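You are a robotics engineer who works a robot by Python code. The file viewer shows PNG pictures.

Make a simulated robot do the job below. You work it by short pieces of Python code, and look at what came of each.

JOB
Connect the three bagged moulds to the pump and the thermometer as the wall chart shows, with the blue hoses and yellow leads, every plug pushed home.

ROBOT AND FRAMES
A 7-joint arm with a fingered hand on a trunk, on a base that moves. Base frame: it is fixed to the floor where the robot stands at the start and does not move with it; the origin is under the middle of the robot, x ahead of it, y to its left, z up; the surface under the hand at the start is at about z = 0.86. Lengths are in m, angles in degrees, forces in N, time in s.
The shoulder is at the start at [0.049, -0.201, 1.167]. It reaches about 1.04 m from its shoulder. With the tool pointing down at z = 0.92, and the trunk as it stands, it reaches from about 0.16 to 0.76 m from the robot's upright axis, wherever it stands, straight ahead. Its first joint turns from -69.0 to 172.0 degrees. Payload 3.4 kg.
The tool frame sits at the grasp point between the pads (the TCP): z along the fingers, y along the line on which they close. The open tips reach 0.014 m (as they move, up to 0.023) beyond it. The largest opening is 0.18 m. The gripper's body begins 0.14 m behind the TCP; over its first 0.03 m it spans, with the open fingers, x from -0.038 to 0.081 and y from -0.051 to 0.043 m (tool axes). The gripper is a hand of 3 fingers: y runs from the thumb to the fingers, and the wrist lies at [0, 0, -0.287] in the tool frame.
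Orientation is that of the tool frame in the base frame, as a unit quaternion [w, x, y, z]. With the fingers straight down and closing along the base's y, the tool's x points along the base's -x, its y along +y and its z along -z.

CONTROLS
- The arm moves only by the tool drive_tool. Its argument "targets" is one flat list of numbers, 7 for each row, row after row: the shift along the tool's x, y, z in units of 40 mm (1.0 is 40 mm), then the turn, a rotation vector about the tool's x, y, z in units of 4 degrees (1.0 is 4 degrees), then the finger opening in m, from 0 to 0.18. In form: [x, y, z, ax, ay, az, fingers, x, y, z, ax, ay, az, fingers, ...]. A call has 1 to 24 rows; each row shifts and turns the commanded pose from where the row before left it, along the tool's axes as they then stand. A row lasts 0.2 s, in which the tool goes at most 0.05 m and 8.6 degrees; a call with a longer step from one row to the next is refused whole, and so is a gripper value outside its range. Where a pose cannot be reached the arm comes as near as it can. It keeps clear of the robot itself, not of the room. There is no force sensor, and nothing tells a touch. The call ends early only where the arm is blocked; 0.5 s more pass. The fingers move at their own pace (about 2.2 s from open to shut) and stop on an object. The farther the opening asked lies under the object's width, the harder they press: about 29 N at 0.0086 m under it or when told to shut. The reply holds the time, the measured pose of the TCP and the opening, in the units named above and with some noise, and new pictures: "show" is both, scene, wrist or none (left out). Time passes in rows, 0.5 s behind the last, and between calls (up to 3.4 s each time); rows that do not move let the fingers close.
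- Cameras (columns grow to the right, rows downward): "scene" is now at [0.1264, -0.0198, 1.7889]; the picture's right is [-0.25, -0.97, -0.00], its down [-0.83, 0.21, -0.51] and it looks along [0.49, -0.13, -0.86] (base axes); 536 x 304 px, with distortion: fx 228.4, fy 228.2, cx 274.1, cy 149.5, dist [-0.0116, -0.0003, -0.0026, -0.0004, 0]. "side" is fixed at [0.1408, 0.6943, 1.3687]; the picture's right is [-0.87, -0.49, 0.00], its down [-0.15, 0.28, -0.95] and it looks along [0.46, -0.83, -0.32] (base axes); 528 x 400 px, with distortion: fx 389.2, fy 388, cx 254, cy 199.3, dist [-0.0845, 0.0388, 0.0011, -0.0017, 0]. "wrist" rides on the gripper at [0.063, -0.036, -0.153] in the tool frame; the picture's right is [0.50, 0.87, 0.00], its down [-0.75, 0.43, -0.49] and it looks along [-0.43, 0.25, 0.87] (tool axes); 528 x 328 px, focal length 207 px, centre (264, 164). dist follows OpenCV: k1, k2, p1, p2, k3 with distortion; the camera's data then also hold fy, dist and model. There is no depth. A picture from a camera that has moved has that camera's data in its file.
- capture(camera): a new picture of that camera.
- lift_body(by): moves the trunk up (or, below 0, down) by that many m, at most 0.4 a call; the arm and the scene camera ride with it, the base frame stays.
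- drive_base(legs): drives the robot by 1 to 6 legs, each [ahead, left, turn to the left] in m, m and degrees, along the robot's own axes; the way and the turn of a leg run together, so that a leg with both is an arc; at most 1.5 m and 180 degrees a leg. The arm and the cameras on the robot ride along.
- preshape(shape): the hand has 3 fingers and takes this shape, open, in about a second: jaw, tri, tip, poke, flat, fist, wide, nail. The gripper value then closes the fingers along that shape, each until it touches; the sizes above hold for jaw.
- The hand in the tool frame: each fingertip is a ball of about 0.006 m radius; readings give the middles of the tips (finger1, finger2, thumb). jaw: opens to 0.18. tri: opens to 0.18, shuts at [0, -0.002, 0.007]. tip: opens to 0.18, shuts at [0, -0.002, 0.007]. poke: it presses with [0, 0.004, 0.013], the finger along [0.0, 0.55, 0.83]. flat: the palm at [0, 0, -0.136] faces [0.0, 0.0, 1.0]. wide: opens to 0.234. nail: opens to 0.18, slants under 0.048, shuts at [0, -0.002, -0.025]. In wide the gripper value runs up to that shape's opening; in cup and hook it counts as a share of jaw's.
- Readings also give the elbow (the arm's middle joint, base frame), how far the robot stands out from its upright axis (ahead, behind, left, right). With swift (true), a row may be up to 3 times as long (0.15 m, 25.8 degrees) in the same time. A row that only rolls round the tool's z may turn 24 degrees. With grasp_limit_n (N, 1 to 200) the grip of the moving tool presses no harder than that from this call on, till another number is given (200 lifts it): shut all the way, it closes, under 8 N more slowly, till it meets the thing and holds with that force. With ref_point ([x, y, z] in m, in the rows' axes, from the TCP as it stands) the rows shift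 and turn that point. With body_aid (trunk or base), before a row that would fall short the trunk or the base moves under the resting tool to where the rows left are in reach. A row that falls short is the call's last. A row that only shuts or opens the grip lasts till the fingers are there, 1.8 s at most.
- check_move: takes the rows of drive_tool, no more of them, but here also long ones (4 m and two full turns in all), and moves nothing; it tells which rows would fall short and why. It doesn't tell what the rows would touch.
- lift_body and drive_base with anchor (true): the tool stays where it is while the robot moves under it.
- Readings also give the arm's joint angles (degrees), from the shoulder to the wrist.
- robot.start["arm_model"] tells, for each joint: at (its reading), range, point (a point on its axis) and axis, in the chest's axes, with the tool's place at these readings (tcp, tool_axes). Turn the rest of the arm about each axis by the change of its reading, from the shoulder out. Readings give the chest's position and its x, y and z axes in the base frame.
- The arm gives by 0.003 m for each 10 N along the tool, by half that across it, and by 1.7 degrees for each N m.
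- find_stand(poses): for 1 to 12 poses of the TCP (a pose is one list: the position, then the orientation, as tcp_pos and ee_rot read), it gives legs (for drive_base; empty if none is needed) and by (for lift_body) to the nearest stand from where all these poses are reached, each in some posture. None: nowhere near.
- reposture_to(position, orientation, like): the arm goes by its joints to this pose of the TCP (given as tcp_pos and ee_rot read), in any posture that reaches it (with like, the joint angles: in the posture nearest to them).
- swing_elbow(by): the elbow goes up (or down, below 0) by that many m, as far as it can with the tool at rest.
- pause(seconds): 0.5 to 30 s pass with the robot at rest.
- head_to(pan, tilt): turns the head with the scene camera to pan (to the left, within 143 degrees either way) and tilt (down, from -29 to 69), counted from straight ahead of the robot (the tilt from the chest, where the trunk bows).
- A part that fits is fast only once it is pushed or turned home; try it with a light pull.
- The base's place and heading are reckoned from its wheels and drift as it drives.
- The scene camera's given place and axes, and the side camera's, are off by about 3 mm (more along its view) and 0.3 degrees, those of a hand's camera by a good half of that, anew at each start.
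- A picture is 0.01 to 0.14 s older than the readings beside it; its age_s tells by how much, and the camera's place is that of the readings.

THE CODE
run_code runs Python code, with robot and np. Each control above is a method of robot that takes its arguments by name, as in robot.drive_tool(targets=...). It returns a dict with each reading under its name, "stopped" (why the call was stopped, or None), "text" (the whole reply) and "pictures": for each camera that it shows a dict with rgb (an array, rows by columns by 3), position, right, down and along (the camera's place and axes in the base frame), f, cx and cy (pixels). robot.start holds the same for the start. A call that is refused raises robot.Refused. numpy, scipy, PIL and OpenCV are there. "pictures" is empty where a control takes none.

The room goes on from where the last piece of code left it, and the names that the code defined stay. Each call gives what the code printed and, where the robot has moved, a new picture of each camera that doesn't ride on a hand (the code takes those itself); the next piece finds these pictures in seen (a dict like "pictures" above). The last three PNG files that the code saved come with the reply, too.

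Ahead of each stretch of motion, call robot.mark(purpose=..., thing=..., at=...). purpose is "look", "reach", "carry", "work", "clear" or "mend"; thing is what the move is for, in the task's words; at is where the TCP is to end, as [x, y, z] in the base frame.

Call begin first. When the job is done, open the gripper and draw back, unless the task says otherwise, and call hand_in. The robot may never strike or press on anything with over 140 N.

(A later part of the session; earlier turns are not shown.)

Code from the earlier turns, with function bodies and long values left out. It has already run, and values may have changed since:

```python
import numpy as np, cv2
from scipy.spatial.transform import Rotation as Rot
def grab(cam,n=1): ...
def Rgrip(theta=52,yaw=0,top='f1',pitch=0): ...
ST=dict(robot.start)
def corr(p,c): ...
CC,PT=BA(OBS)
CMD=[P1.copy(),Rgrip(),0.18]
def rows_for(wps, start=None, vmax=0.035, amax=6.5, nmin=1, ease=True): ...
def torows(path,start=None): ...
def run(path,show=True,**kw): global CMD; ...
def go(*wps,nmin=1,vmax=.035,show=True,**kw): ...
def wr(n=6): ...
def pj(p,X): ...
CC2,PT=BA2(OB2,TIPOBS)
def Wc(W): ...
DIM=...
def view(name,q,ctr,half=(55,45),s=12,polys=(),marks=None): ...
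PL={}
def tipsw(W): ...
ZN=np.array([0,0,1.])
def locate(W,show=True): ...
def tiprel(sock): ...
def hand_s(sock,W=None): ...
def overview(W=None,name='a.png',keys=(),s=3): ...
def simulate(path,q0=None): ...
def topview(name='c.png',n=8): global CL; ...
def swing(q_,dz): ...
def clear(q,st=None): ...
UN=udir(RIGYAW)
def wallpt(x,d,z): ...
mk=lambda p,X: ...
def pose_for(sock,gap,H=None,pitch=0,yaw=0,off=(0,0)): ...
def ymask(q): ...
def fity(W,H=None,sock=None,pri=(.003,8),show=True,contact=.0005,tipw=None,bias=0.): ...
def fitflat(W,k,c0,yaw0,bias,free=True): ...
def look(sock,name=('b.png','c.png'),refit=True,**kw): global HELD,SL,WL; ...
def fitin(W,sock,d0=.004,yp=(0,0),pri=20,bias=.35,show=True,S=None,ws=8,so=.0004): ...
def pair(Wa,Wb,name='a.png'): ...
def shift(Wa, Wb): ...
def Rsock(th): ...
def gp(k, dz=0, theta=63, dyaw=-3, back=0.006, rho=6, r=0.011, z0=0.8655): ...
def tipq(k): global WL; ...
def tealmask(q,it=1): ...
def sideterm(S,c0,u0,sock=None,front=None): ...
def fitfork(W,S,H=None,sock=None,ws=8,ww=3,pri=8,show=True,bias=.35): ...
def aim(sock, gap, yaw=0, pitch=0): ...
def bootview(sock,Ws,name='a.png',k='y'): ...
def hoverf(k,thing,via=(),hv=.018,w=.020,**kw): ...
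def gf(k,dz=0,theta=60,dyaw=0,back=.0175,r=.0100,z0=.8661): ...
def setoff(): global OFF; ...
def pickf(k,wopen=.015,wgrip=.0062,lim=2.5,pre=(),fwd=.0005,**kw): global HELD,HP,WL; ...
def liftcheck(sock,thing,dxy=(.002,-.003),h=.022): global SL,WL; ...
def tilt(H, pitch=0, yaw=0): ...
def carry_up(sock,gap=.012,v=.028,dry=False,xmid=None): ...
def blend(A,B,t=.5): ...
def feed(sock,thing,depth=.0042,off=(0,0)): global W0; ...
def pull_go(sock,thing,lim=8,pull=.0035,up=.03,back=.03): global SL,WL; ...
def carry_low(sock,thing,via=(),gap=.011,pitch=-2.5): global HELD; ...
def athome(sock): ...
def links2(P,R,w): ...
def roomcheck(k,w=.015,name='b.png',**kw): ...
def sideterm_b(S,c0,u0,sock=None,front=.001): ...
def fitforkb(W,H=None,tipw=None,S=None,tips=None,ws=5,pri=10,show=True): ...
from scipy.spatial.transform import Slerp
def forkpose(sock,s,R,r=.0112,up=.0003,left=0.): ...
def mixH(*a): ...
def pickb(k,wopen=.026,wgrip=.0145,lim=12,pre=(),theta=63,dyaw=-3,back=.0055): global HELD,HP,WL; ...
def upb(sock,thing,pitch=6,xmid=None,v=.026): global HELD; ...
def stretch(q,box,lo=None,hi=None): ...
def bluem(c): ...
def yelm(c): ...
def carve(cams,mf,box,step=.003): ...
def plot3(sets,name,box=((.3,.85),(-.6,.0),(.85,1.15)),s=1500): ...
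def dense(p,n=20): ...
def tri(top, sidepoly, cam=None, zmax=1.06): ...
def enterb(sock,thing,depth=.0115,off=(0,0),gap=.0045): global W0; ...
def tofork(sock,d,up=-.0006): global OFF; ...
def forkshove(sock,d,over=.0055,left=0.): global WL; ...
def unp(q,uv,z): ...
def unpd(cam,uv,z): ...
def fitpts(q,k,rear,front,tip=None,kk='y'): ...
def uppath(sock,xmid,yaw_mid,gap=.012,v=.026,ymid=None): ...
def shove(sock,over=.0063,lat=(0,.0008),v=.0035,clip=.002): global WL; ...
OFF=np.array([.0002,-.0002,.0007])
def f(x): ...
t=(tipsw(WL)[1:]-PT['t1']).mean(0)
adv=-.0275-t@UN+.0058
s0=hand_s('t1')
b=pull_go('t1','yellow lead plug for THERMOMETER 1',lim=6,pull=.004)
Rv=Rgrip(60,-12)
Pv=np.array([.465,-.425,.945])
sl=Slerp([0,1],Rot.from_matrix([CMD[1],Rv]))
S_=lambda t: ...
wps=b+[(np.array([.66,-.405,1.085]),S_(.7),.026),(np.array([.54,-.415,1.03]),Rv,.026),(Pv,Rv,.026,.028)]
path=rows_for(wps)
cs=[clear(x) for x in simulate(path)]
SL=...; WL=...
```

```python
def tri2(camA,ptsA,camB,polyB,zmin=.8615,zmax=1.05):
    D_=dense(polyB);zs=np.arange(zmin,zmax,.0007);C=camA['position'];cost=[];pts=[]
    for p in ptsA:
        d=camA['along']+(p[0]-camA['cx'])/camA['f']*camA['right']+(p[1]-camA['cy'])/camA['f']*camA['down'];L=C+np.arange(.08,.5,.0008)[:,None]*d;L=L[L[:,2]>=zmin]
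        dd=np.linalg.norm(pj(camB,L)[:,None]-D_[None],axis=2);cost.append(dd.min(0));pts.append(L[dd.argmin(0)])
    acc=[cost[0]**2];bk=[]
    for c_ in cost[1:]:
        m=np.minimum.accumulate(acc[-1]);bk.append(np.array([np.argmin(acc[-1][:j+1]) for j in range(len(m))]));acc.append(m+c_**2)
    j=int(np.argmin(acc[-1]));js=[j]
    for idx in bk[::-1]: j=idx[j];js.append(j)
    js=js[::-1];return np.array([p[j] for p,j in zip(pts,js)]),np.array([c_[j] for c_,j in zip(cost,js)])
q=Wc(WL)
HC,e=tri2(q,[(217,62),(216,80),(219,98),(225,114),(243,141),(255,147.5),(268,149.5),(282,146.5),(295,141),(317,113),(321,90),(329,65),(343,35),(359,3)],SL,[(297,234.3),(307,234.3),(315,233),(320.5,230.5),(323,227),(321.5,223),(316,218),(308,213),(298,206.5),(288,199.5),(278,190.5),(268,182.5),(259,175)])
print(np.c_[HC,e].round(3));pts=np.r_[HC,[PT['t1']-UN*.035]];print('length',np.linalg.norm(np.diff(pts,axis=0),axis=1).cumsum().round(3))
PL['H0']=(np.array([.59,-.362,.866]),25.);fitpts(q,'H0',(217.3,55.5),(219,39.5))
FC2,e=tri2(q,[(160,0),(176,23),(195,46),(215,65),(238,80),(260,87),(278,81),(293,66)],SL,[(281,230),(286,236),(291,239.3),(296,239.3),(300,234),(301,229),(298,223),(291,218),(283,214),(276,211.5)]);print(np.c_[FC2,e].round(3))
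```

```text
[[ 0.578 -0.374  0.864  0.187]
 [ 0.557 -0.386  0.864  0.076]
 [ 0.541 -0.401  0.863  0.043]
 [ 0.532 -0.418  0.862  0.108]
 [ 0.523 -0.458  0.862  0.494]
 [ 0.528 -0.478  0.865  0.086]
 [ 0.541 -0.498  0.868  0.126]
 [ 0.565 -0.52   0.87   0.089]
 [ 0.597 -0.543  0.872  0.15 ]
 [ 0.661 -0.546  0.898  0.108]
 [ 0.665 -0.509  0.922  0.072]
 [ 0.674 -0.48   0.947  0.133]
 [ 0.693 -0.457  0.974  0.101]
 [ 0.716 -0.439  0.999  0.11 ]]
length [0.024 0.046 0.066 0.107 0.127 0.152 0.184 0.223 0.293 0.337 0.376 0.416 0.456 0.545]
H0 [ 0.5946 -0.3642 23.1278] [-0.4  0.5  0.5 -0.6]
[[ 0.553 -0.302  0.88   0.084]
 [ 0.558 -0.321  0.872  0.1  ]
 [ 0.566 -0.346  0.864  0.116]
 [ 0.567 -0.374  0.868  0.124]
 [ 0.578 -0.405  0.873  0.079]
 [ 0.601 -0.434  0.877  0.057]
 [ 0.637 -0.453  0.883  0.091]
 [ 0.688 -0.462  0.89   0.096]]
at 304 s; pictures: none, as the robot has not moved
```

```python
import inspect
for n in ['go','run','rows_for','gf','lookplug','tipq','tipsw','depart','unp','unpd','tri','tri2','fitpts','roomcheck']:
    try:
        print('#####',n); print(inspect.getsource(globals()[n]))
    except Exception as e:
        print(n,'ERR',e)
print(DIM,OFF,CMD)
WL=wr(8);locate(WL);overview(name='a.png',keys=['H0']);topview('c.png')
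SL=corr(grab('side',8),CC['side']);view('b.png',SL,(264,200),(264,200),3)
```

```text
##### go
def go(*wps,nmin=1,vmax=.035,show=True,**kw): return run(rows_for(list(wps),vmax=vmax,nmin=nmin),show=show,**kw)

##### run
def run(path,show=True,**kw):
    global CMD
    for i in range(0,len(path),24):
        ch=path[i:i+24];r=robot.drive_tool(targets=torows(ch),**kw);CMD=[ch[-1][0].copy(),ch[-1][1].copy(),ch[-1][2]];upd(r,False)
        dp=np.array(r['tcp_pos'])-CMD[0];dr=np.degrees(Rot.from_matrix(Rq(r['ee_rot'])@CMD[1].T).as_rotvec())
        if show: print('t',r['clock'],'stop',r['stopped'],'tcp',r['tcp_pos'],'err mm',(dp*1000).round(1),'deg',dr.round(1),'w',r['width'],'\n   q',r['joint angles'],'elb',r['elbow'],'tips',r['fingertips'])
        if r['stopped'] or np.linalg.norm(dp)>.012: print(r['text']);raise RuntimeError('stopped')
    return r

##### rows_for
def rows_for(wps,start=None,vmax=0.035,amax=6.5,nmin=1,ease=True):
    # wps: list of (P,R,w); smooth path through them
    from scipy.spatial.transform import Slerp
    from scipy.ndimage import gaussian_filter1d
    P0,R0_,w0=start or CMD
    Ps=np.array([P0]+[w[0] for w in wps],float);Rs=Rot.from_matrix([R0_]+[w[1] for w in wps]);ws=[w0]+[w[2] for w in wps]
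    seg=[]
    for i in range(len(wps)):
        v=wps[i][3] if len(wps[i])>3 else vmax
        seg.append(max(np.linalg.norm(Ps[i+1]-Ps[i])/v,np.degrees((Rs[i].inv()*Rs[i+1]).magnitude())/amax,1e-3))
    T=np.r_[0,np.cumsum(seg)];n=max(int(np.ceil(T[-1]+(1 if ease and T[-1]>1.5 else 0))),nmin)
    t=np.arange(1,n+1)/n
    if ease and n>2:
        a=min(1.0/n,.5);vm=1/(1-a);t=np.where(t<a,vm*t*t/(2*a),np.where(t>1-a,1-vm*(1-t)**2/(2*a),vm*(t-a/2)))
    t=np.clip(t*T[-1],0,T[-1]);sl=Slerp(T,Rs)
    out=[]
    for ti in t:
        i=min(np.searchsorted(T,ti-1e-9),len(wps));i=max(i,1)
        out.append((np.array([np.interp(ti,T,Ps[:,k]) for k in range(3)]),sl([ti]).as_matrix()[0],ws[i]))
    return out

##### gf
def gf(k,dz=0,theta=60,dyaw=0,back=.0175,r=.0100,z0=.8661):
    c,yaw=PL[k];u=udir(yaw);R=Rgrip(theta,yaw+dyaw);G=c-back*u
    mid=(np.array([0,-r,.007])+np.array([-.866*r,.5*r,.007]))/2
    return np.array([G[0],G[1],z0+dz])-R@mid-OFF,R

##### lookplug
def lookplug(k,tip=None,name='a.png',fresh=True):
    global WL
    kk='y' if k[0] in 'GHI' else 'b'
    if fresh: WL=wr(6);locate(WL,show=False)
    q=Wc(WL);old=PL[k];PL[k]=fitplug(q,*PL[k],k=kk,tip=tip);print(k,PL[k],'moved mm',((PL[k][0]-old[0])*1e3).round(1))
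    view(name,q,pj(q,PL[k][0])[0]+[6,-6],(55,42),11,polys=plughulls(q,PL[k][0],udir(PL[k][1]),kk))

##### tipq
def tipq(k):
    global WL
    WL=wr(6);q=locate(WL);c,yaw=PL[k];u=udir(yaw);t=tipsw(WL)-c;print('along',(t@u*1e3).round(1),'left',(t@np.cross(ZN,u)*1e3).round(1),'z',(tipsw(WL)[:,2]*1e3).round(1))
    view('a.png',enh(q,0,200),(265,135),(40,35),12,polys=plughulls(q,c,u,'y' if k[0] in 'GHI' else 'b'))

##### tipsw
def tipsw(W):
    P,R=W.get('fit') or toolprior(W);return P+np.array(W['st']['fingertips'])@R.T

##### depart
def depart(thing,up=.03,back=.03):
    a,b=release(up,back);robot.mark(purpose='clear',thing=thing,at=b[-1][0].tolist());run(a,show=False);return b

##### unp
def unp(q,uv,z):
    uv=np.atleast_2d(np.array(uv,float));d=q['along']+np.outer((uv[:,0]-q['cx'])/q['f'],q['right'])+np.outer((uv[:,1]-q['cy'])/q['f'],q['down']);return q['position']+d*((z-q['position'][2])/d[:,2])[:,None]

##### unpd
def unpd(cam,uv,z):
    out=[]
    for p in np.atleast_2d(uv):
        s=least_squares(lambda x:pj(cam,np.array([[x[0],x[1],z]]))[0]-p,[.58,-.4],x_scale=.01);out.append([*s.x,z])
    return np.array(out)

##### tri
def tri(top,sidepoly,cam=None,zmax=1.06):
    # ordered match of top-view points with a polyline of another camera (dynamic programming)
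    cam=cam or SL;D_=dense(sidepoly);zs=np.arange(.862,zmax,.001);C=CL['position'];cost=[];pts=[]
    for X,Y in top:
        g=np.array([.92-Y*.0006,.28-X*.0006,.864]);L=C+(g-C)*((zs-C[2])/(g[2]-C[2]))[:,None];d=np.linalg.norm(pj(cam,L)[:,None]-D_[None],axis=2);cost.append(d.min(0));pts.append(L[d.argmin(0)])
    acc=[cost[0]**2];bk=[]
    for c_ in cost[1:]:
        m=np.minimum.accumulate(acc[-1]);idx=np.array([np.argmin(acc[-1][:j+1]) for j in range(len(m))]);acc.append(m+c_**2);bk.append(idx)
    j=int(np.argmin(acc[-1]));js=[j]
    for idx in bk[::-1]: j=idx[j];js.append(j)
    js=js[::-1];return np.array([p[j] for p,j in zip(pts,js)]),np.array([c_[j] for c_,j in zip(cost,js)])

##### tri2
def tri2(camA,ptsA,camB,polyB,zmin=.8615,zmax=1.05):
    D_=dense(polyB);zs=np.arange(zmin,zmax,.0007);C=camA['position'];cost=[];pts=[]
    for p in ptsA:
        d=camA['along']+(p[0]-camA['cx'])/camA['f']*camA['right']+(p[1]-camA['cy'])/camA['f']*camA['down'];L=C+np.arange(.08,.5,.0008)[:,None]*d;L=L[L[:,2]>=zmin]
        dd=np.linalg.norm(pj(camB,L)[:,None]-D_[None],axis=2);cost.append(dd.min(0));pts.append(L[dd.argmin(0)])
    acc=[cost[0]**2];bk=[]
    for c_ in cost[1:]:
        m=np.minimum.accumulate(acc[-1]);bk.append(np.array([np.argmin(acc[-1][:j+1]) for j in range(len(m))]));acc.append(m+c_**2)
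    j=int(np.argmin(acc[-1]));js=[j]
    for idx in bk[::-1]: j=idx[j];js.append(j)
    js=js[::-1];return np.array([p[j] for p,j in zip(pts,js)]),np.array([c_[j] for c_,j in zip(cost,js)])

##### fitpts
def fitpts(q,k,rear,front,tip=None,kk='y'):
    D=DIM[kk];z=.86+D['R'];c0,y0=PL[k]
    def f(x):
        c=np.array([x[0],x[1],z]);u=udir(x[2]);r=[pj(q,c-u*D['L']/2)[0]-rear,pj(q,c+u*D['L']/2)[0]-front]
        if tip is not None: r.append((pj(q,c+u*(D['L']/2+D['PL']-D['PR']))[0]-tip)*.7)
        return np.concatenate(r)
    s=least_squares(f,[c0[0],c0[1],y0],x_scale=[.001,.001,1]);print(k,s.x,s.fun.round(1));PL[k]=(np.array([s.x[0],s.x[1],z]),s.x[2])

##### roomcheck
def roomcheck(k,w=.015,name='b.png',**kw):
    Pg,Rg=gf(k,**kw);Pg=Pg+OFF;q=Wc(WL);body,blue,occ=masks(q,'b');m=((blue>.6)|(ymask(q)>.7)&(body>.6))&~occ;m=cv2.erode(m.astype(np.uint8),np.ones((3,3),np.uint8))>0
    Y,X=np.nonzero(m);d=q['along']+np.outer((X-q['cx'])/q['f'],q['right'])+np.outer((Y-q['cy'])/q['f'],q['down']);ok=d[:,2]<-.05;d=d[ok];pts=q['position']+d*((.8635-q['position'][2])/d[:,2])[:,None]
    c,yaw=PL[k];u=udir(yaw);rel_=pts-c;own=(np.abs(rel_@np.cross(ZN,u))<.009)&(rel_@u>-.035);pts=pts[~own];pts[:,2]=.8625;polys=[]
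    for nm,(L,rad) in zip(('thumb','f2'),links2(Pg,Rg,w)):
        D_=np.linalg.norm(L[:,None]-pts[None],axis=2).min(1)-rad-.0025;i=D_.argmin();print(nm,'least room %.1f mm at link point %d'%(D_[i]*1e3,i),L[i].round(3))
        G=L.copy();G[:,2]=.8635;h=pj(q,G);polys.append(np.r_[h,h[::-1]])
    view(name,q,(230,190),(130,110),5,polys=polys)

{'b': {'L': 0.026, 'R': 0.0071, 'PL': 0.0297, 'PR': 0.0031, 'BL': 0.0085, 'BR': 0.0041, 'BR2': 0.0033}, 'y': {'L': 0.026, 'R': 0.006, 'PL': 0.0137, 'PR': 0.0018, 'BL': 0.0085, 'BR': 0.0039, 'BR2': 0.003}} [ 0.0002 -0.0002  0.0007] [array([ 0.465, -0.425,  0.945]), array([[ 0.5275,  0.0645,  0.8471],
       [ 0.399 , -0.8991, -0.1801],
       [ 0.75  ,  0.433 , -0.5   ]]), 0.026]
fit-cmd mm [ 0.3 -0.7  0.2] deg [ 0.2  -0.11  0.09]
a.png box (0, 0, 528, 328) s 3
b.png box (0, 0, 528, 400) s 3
at 304 s; pictures: a.png, c.png, b.png
```

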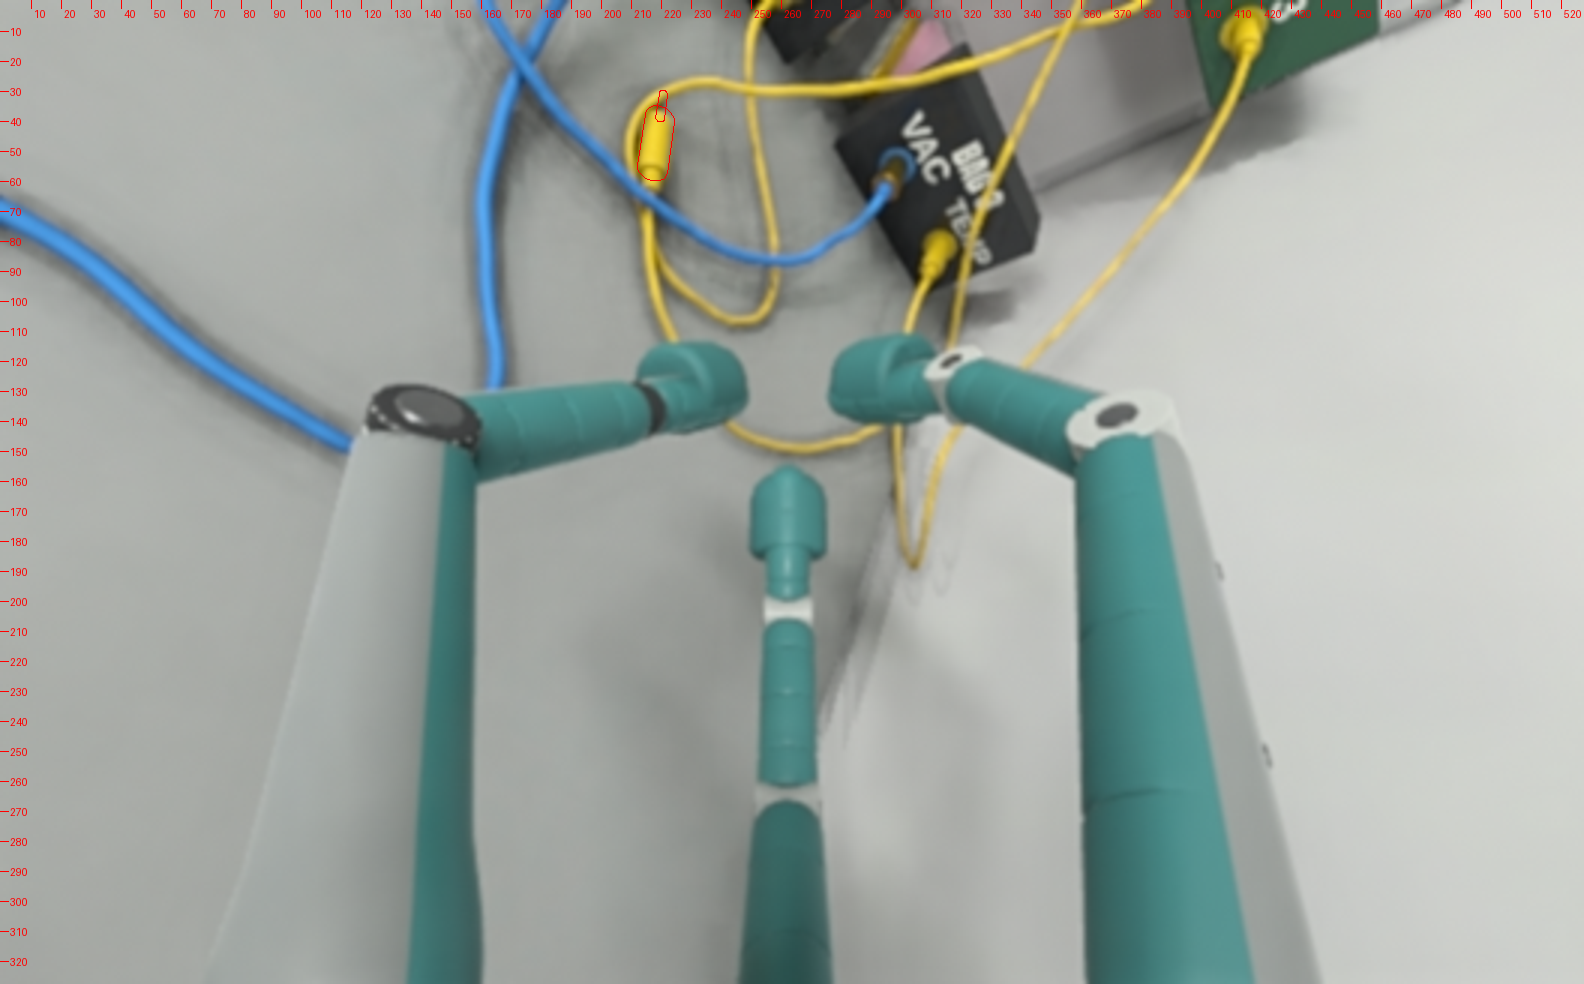

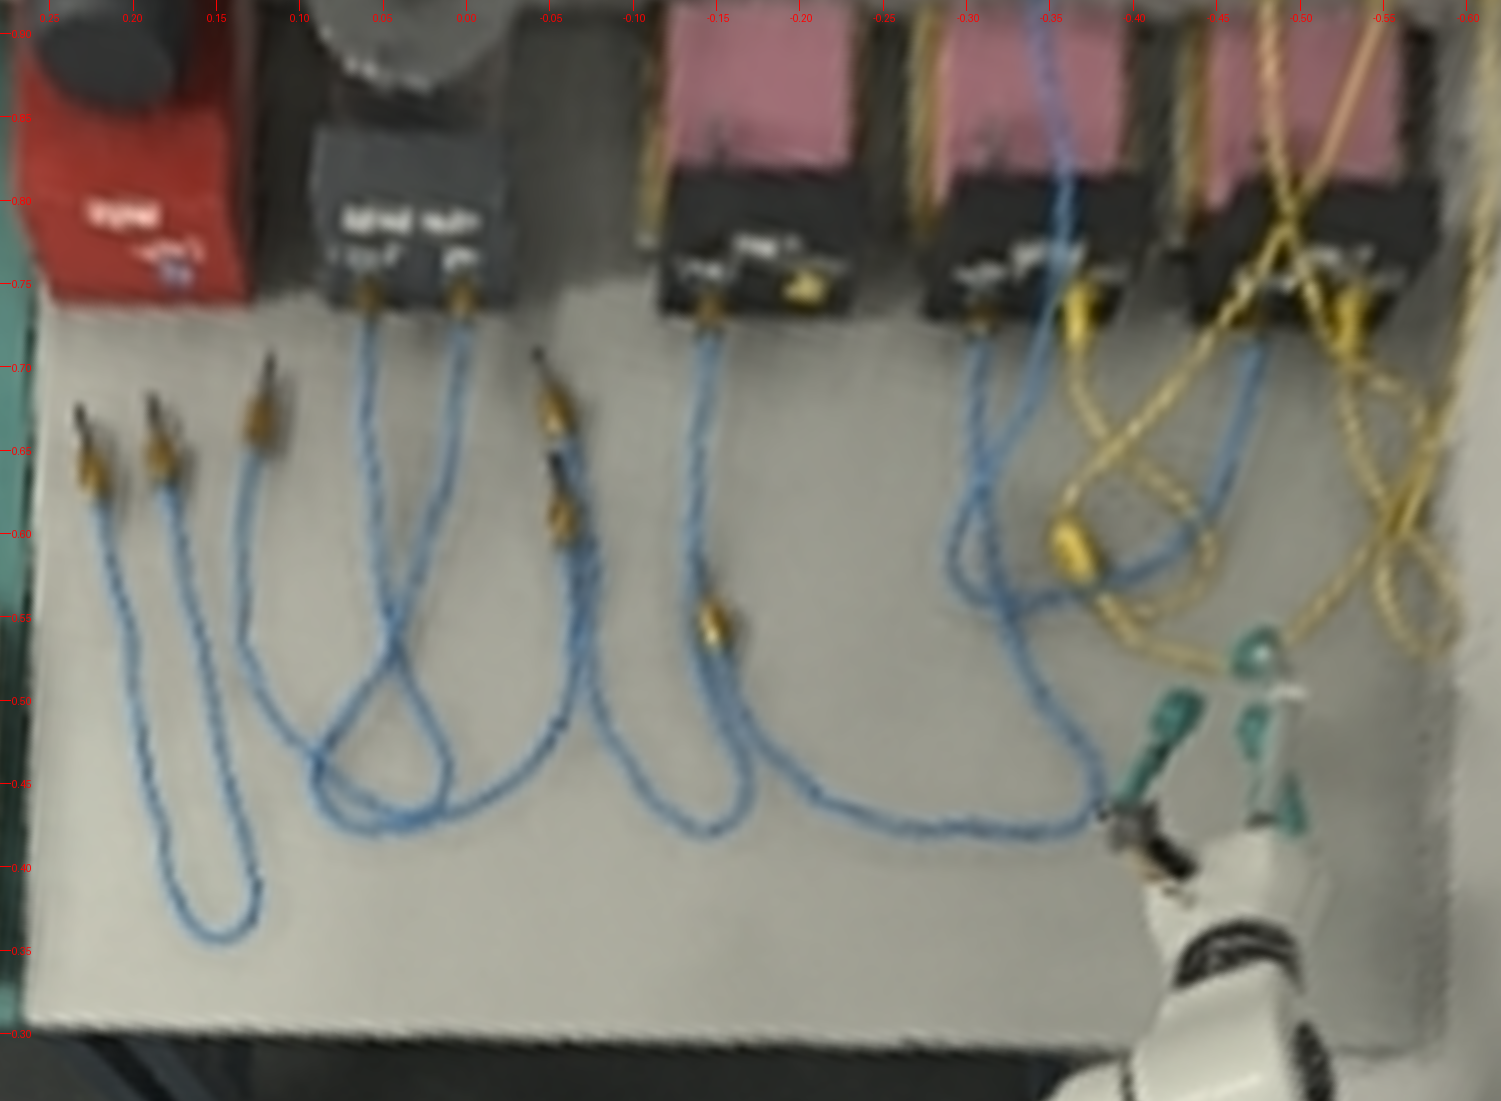

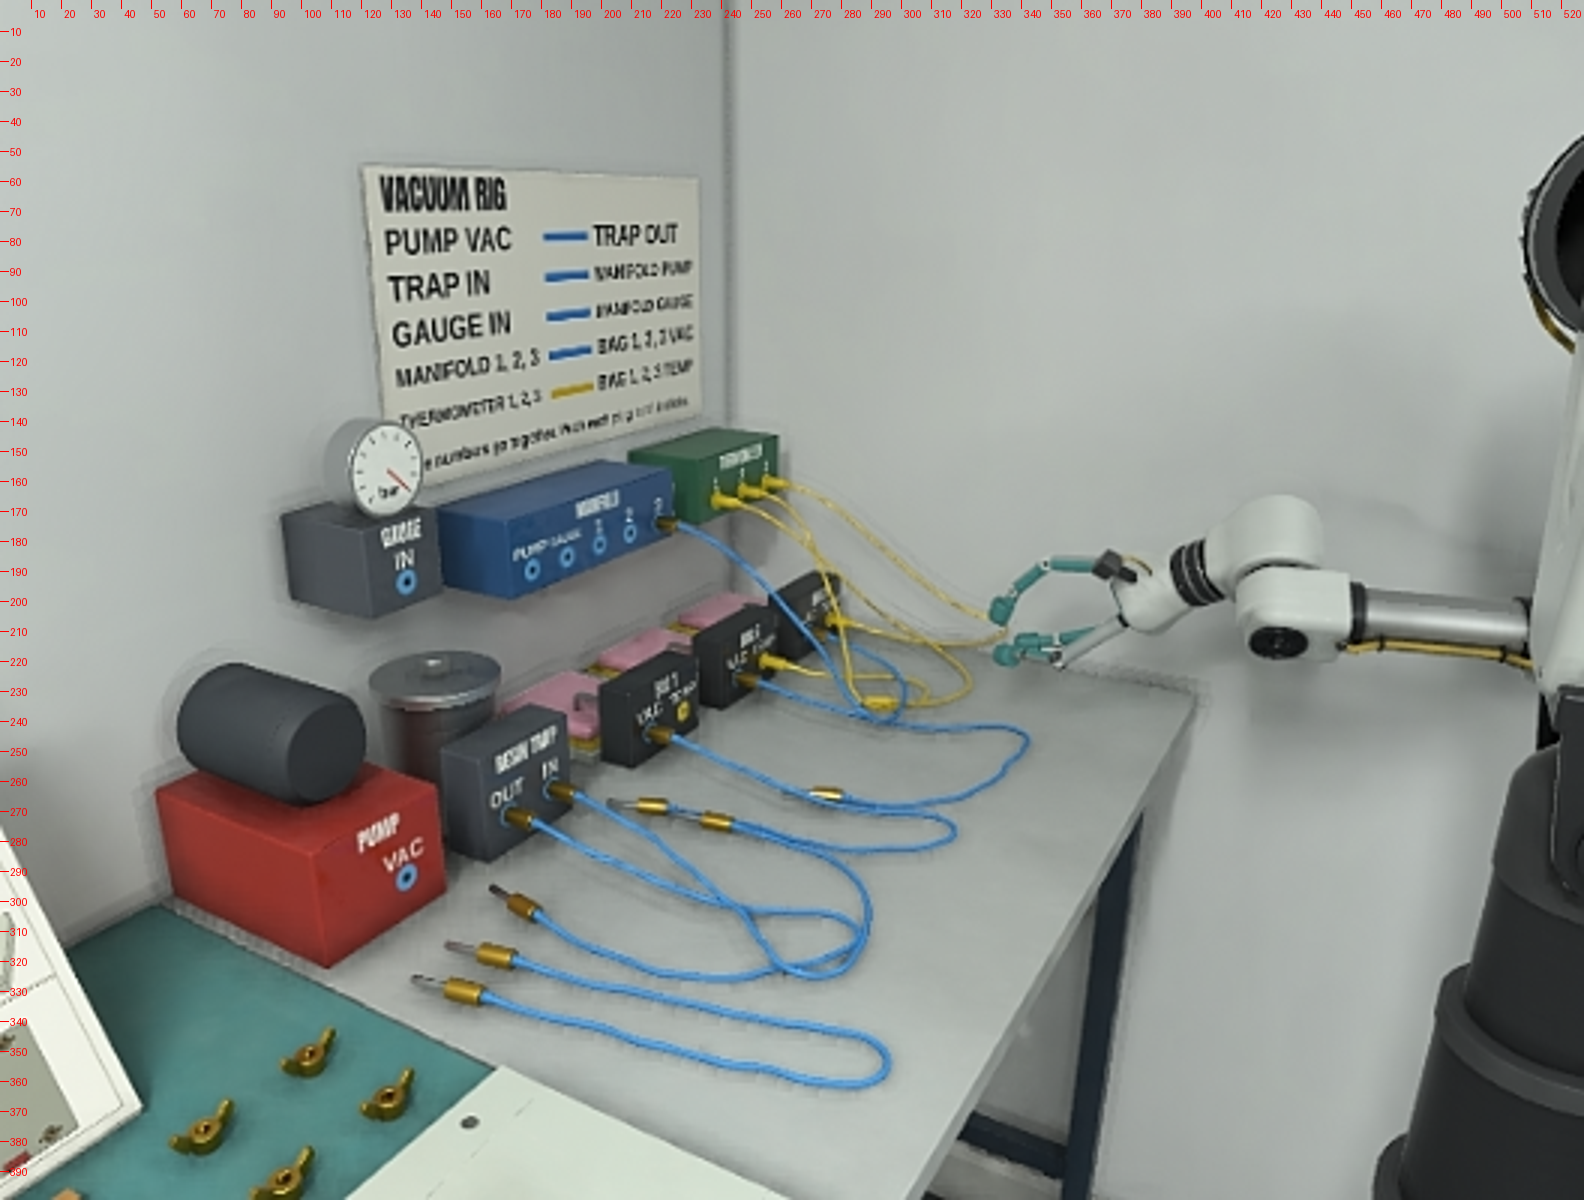

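```python
for th in (20,30,40):
    R=Rgrip(th,-12)
    for nm,(L,rad) in zip(('thumb','f2'),links2(np.zeros(3),R,0.004)):
        print(th,nm,((L[::max(1,len(L)//6)])*1e3).round(0).tolist(),np.unique(np.round(rad,4)))
for yaw in (0,5,10,15):
    for y in (-.40,-.42):
        path=rows_for([(np.array([.48,y,.87]),Rgrip(60,yaw),.02)]);print(yaw,y,clear(simulate(path)[-1]))
```

```text
20 thumb [[0.0, 7.0, -8.0], [-5.0, 13.0, -1.0], [-9.0, 20.0, 7.0], [-14.0, 26.0, 14.0], [-19.0, 33.0, 22.0], [-24.0, 40.0, 29.0], [-29.0, 47.0, 36.0], [-33.0, 54.0, 44.0], [-38.0, 61.0, 51.0]] [0.006  0.0064 0.0068 0.0072 0.0077 0.0081 0.0085]
20 f2 [[-3.0, -6.0, -8.0], [-10.0, -11.0, -3.0], [-17.0, -16.0, 3.0], [-24.0, -21.0, 8.0], [-30.0, -25.0, 17.0], [-37.0, -28.0, 25.0], [-44.0, -31.0, 34.0], [-50.0, -34.0, 42.0], [-57.0, -37.0, 51.0]] [0.006  0.0064 0.0068 0.0072 0.0077 0.0081 0.0085]
30 thumb [[1.0, 7.0, -8.0], [-4.0, 13.0, -2.0], [-10.0, 20.0, 5.0], [-16.0, 26.0, 11.0], [-22.0, 34.0, 17.0], [-28.0, 41.0, 23.0], [-34.0, 48.0, 29.0], [-40.0, 55.0, 35.0], [-46.0, 62.0, 41.0]] [0.006  0.0064 0.0068 0.0072 0.0077 0.0081 0.0085]
30 f2 [[-1.0, -7.0, -8.0], [-9.0, -12.0, -4.0], [-17.0, -16.0, 0.0], [-25.0, -21.0, 5.0], [-33.0, -24.0, 12.0], [-41.0, -27.0, 19.0], [-49.0, -30.0, 27.0], [-57.0, -32.0, 34.0], [-65.0, -35.0, 42.0]] [0.006  0.0064 0.0068 0.0072 0.0077 0.0081 0.0085]
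40 thumb [[3.0, 6.0, -8.0], [-4.0, 13.0, -3.0], [-11.0, 20.0, 2.0], [-18.0, 27.0, 7.0], [-25.0, 34.0, 12.0], [-32.0, 41.0, 16.0], [-38.0, 49.0, 21.0], [-45.0, 56.0, 26.0], [-52.0, 64.0, 31.0]] [0.006  0.0064 0.0068 0.0072 0.0077 0.0081 0.0085]
40 f2 [[-0.0, -7.0, -8.0], [-9.0, -12.0, -5.0], [-17.0, -16.0, -2.0], [-25.0, -21.0, 1.0], [-35.0, -24.0, 7.0], [-44.0, -26.0, 13.0], [-53.0, -29.0, 19.0], [-62.0, -31.0, 25.0], [-71.0, -34.0, 31.0]] [0.006  0.0064 0.0068 0.0072 0.0077 0.0081 0.0085]
0 -0.4 {'low': 0.059, 'ymin': -0.491, 'elbow': array([-0.13, -0.42,  1.08]), 'q': array([-32.,  34.,  -1., 114.,  -7., -22., 101.])}
0 -0.42 {'low': 0.059, 'ymin': -0.503, 'elbow': array([-0.13, -0.43,  1.09]), 'q': array([-33.,  36.,   0., 113.,  -5., -21., 101.])}
5 -0.4 {'low': 0.06, 'ymin': -0.52, 'elbow': array([-0.12, -0.45,  1.1 ]), 'q': array([-34.,  40.,  -2., 113.,  -3., -18.,  99.])}
5 -0.42 {'low': 0.06, 'ymin': -0.531, 'elbow': array([-0.12, -0.46,  1.11]), 'q': array([-34.,  42.,  -0., 112.,  -1., -16.,  99.])}
10 -0.4 {'low': 0.061, 'ymin': -0.548, 'elbow': array([-0.11, -0.48,  1.13]), 'q': array([-35.,  45.,  -3., 112.,   1., -12.,  98.])}
10 -0.42 {'low': 0.061, 'ymin': -0.558, 'elbow': array([-0.11, -0.49,  1.14]), 'q': array([-36.,  47.,  -1., 110.,   3., -10.,  99.])}
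15 -0.4 {'low': 0.062, 'ymin': -0.573, 'elbow': array([-0.1 , -0.5 ,  1.15]), 'q': array([-35.,  51.,  -4., 110.,   5.,  -7.,  98.])}
15 -0.42 {'low': 0.062, 'ymin': -0.582, 'elbow': array([-0.1 , -0.51,  1.16]), 'q': array([-36.,  53.,  -3., 108.,   7.,  -4.,  98.])}
at 304 s; pictures: none, as the robot has not moved
```

```python
q=Wc(WL);print(unp(q,[(222,110),(245,142),(267,149),(290,143),(247,106),(257,97)],.862).round(4))
def hookpose(x,y,gap=.001,theta=35,yaw=-12,w=.008):
    R=Rgrip(theta,yaw);r=w/2+.006;mid=(np.array([0,-r,.007])+np.array([-.866*r,.5*r,.007]))/2
    return np.array([x,y,.866+gap])-R@mid-OFF,R,w
a=hookpose(.527,-.460,.05,44);b_=hookpose(.547,-.467,.016)
path=rows_for([a,b_+(.02,)]);cs=[clear(x) for x in simulate(path)];print(len(path),cs[-1],min(c['ymin'] for c in cs))
print(robot.check_move(targets=torows(path))['text'][:400])
p2=rows_for([hookpose(.547,-.467),hookpose(.42,-.475,theta=45,yaw=-8),hookpose(.385,-.43,theta=45,yaw=-5)],start=path[-1]);print([clear(x) for x in simulate(path+p2)][-1])
```

```text
[[ 0.5329 -0.4122  0.862 ]
 [ 0.5242 -0.4615  0.862 ]
 [ 0.5455 -0.5009  0.862 ]
 [ 0.5953 -0.5433  0.862 ]
 [ 0.5715 -0.4386  0.862 ]
 [ 0.6004 -0.4456  0.862 ]]
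6 {'low': 0.186, 'ymin': -0.571, 'elbow': array([ 0.02, -0.5 ,  1.12]), 'q': array([ -5.,  51., -11., 113.,  25., -63., 102.])} -0.571
every row is in reach
fingertips at the last pose, as now bent (base frame): [[0.567, -0.472, 0.896], [0.541, -0.483, 0.879], [0.547, -0.451, 0.879]]
{'low': 0.132, 'ymin': -0.529, 'elbow': array([-0.18, -0.46,  1.15]), 'q': array([-48.,  41.,   7., 129.,   5., -40., 101.])}
at 304 s; pictures: scene, side
```

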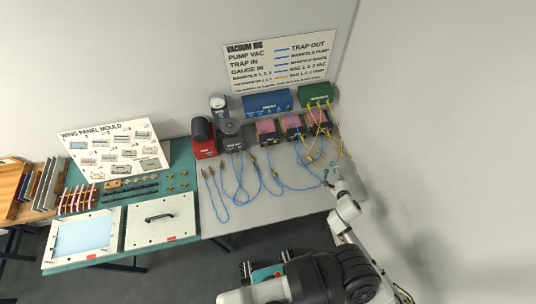

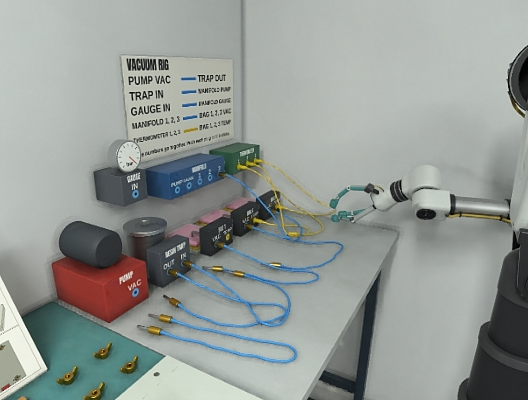

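```python
a=hookpose(.527,-.455,.048,45,-20);b_=hookpose(.548,-.462,.016,38,-25)
path=rows_for([a,b_+(.02,)]);cs=[clear(x) for x in simulate(path)];print(len(path),cs[-1],min(c['ymin'] for c in cs))
if min(c['ymin'] for c in cs)>-.556:
    robot.mark(purpose='reach',thing='yellow lead of THERMOMETER 1',at=hookpose(.548,-.462,.001,38,-25)[0].tolist())
    run(path);WL=wr(6);locate(WL);print(tipsw(WL).round(4),clear(ST['joint angles']));overview(name='a.png',keys=['H0'])
    SL=corr(grab('side',8),CC['side']);view('b.png',SL,(305,215),(70,45),10)
```

```text
6 {'low': 0.17, 'ymin': -0.507, 'elbow': array([ 0.03, -0.44,  1.06]), 'q': array([ -4.,  38.,  -9., 112.,   9., -72., 108.])} -0.514
t 306.5 stop None tcp [0.5469, -0.4606, 0.8908] err mm [-0.6  1.   0.9] deg [-0.1  0.1 -0.1] w 0.0085 
   q [-3.9, 37.8, -9.0, 112.6, 9.0, -72.4, 107.9] elb [0.0301, -0.432, 1.0608] tips [[0.0091, 0.005, 0.0071], [-0.0092, 0.0049, 0.0077], [-0.0001, -0.01, 0.0068]]
fit-cmd mm [-0.4  0.5  0.7] deg [-0.    0.02 -0.05]
[[ 0.5585 -0.4663  0.8914]
 [ 0.5436 -0.4694  0.8811]
 [ 0.5508 -0.4535  0.8821]] {'low': 0.171, 'ymin': -0.507, 'elbow': array([ 0.03, -0.44,  1.06]), 'q': array([ -4.,  38.,  -9., 113.,   9., -72., 108.])}
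a.png box (0, 0, 528, 328) s 3
b.png box (235, 170, 375, 260) s 10
at 307 s; pictures: scene, side, a.png, b.png
```

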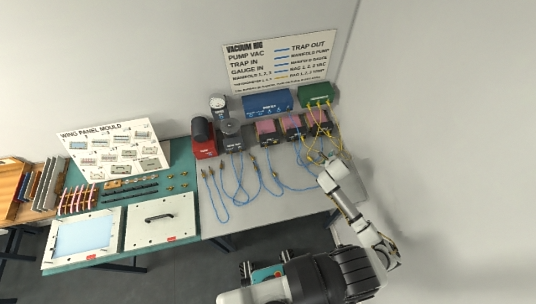

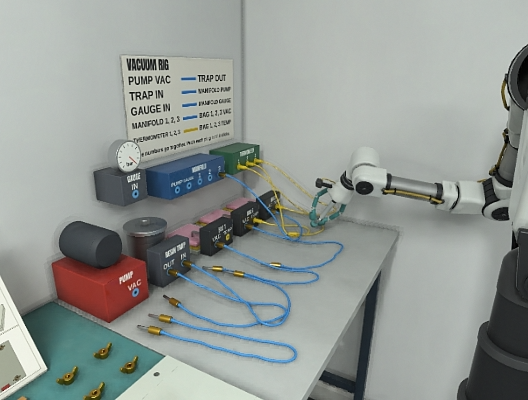

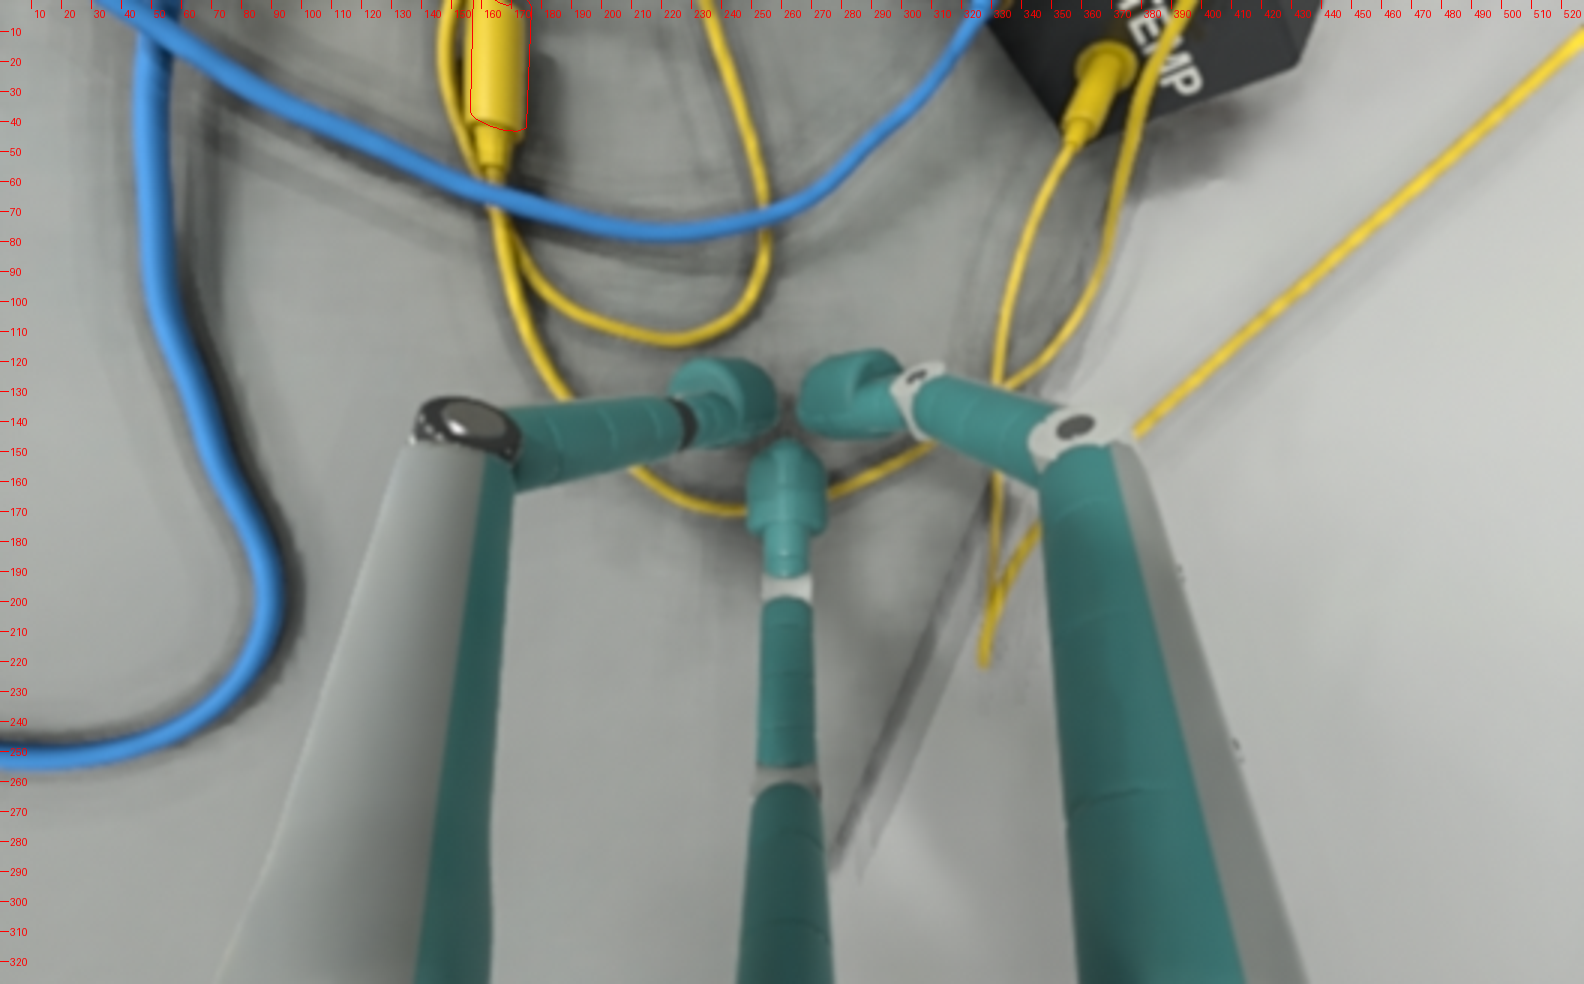

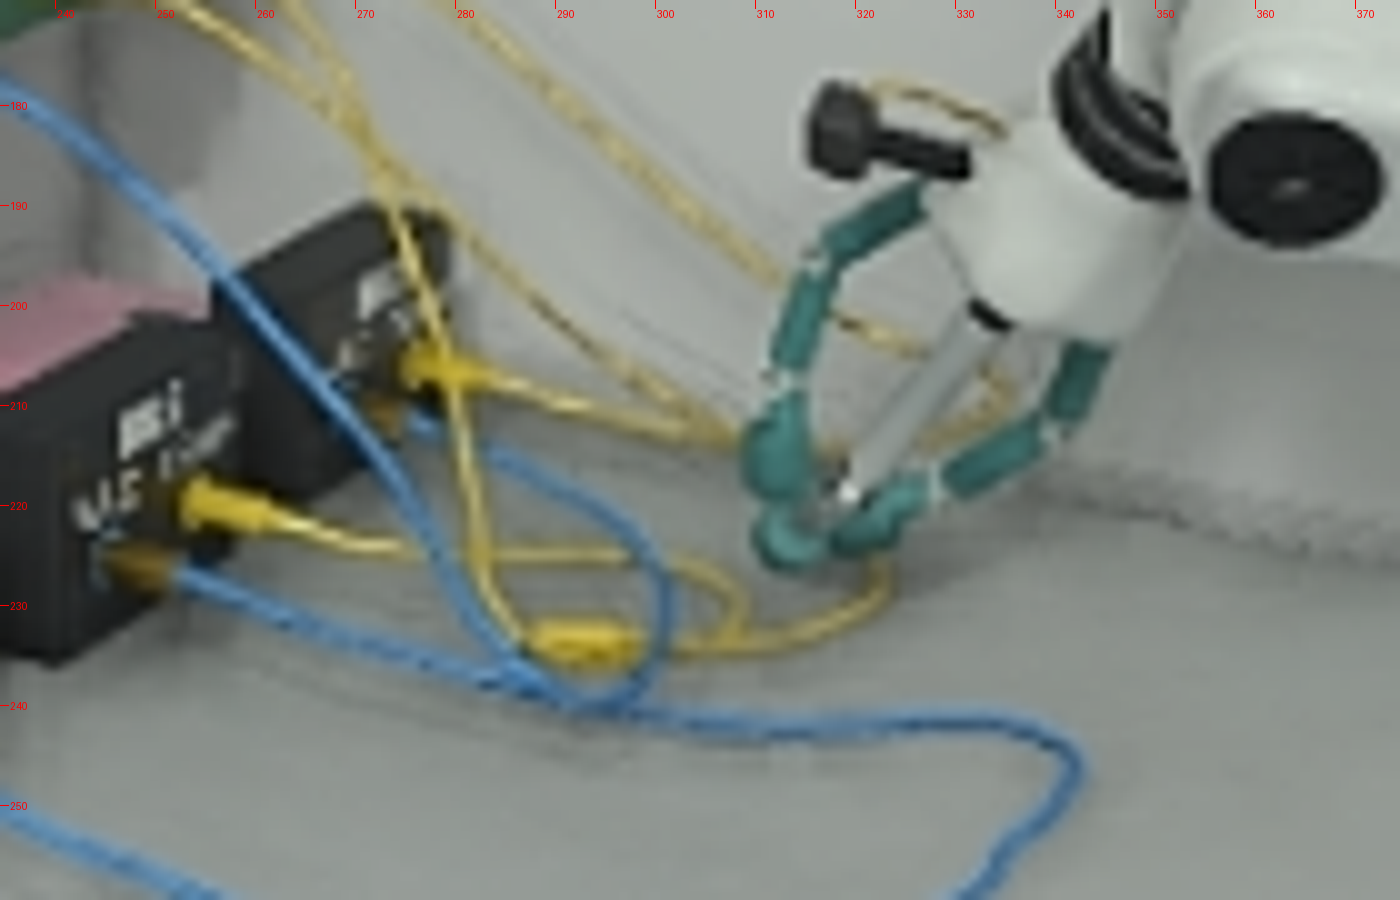

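```python
q=Wc(WL);print(unp(q,[(245,170),(280,162),(210,155),(225,113),(245,105)],.862).round(4))
path=rows_for([hookpose(.547,-.462,.0015,38,-25)+(.008,),hookpose(.525,-.464,.0013,38,-23)+(.012,),hookpose(.45,-.475,.0013,40,-16)+(.018,)]);cs=[clear(x) for x in simulate(path)];print(len(path),cs[-1],min(c['ymin'] for c in cs))
robot.mark(purpose='work',thing='yellow lead of THERMOMETER 1 (draw its plug out from under the hose)',at=path[-1][0].tolist())
run(path);WL=wr(6);locate(WL);print(tipsw(WL).round(4),clear(ST['joint angles']));overview(name='a.png',keys=['H0'])
SL=corr(grab('side',8),CC['side']);view('b.png',SL,(305,205),(80,55),9)
```

```text
[[ 0.5252 -0.4722  0.862 ]
 [ 0.549  -0.5062  0.862 ]
 [ 0.5235 -0.4354  0.862 ]
 [ 0.5617 -0.4311  0.862 ]
 [ 0.5781 -0.4443  0.862 ]]
9 {'low': 0.151, 'ymin': -0.533, 'elbow': array([-0.09, -0.46,  1.1 ]), 'q': array([-29.,  42.,   3., 123.,  11., -57., 103.])} -0.533
t 309.4 stop None tcp [0.4476, -0.4758, 0.8768] err mm [-1.6 -1.2  1.6] deg [ 0.1 -0.1  0.2] w 0.0086 
   q [-29.2, 41.9, 3.6, 122.9, 11.4, -56.7, 102.9] elb [-0.0925, -0.4613, 1.1033] tips [[0.0091, 0.005, 0.0071], [-0.0092, 0.0063, 0.007], [-0.0001, -0.0113, 0.0061]]
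fit-cmd mm [-0.9 -0.5  1.9] deg [ 0.07 -0.11  0.15]
[[ 0.4603 -0.4784  0.8783]
 [ 0.4463 -0.485   0.8686]
 [ 0.4505 -0.4657  0.8687]] {'low': 0.152, 'ymin': -0.534, 'elbow': array([-0.1 , -0.46,  1.1 ]), 'q': array([-29.,  42.,   4., 123.,  11., -57., 103.])}
a.png box (0, 0, 528, 328) s 3
b.png box (225, 150, 385, 260) s 9
at 309 s; pictures: scene, side, a.png, b.png
```

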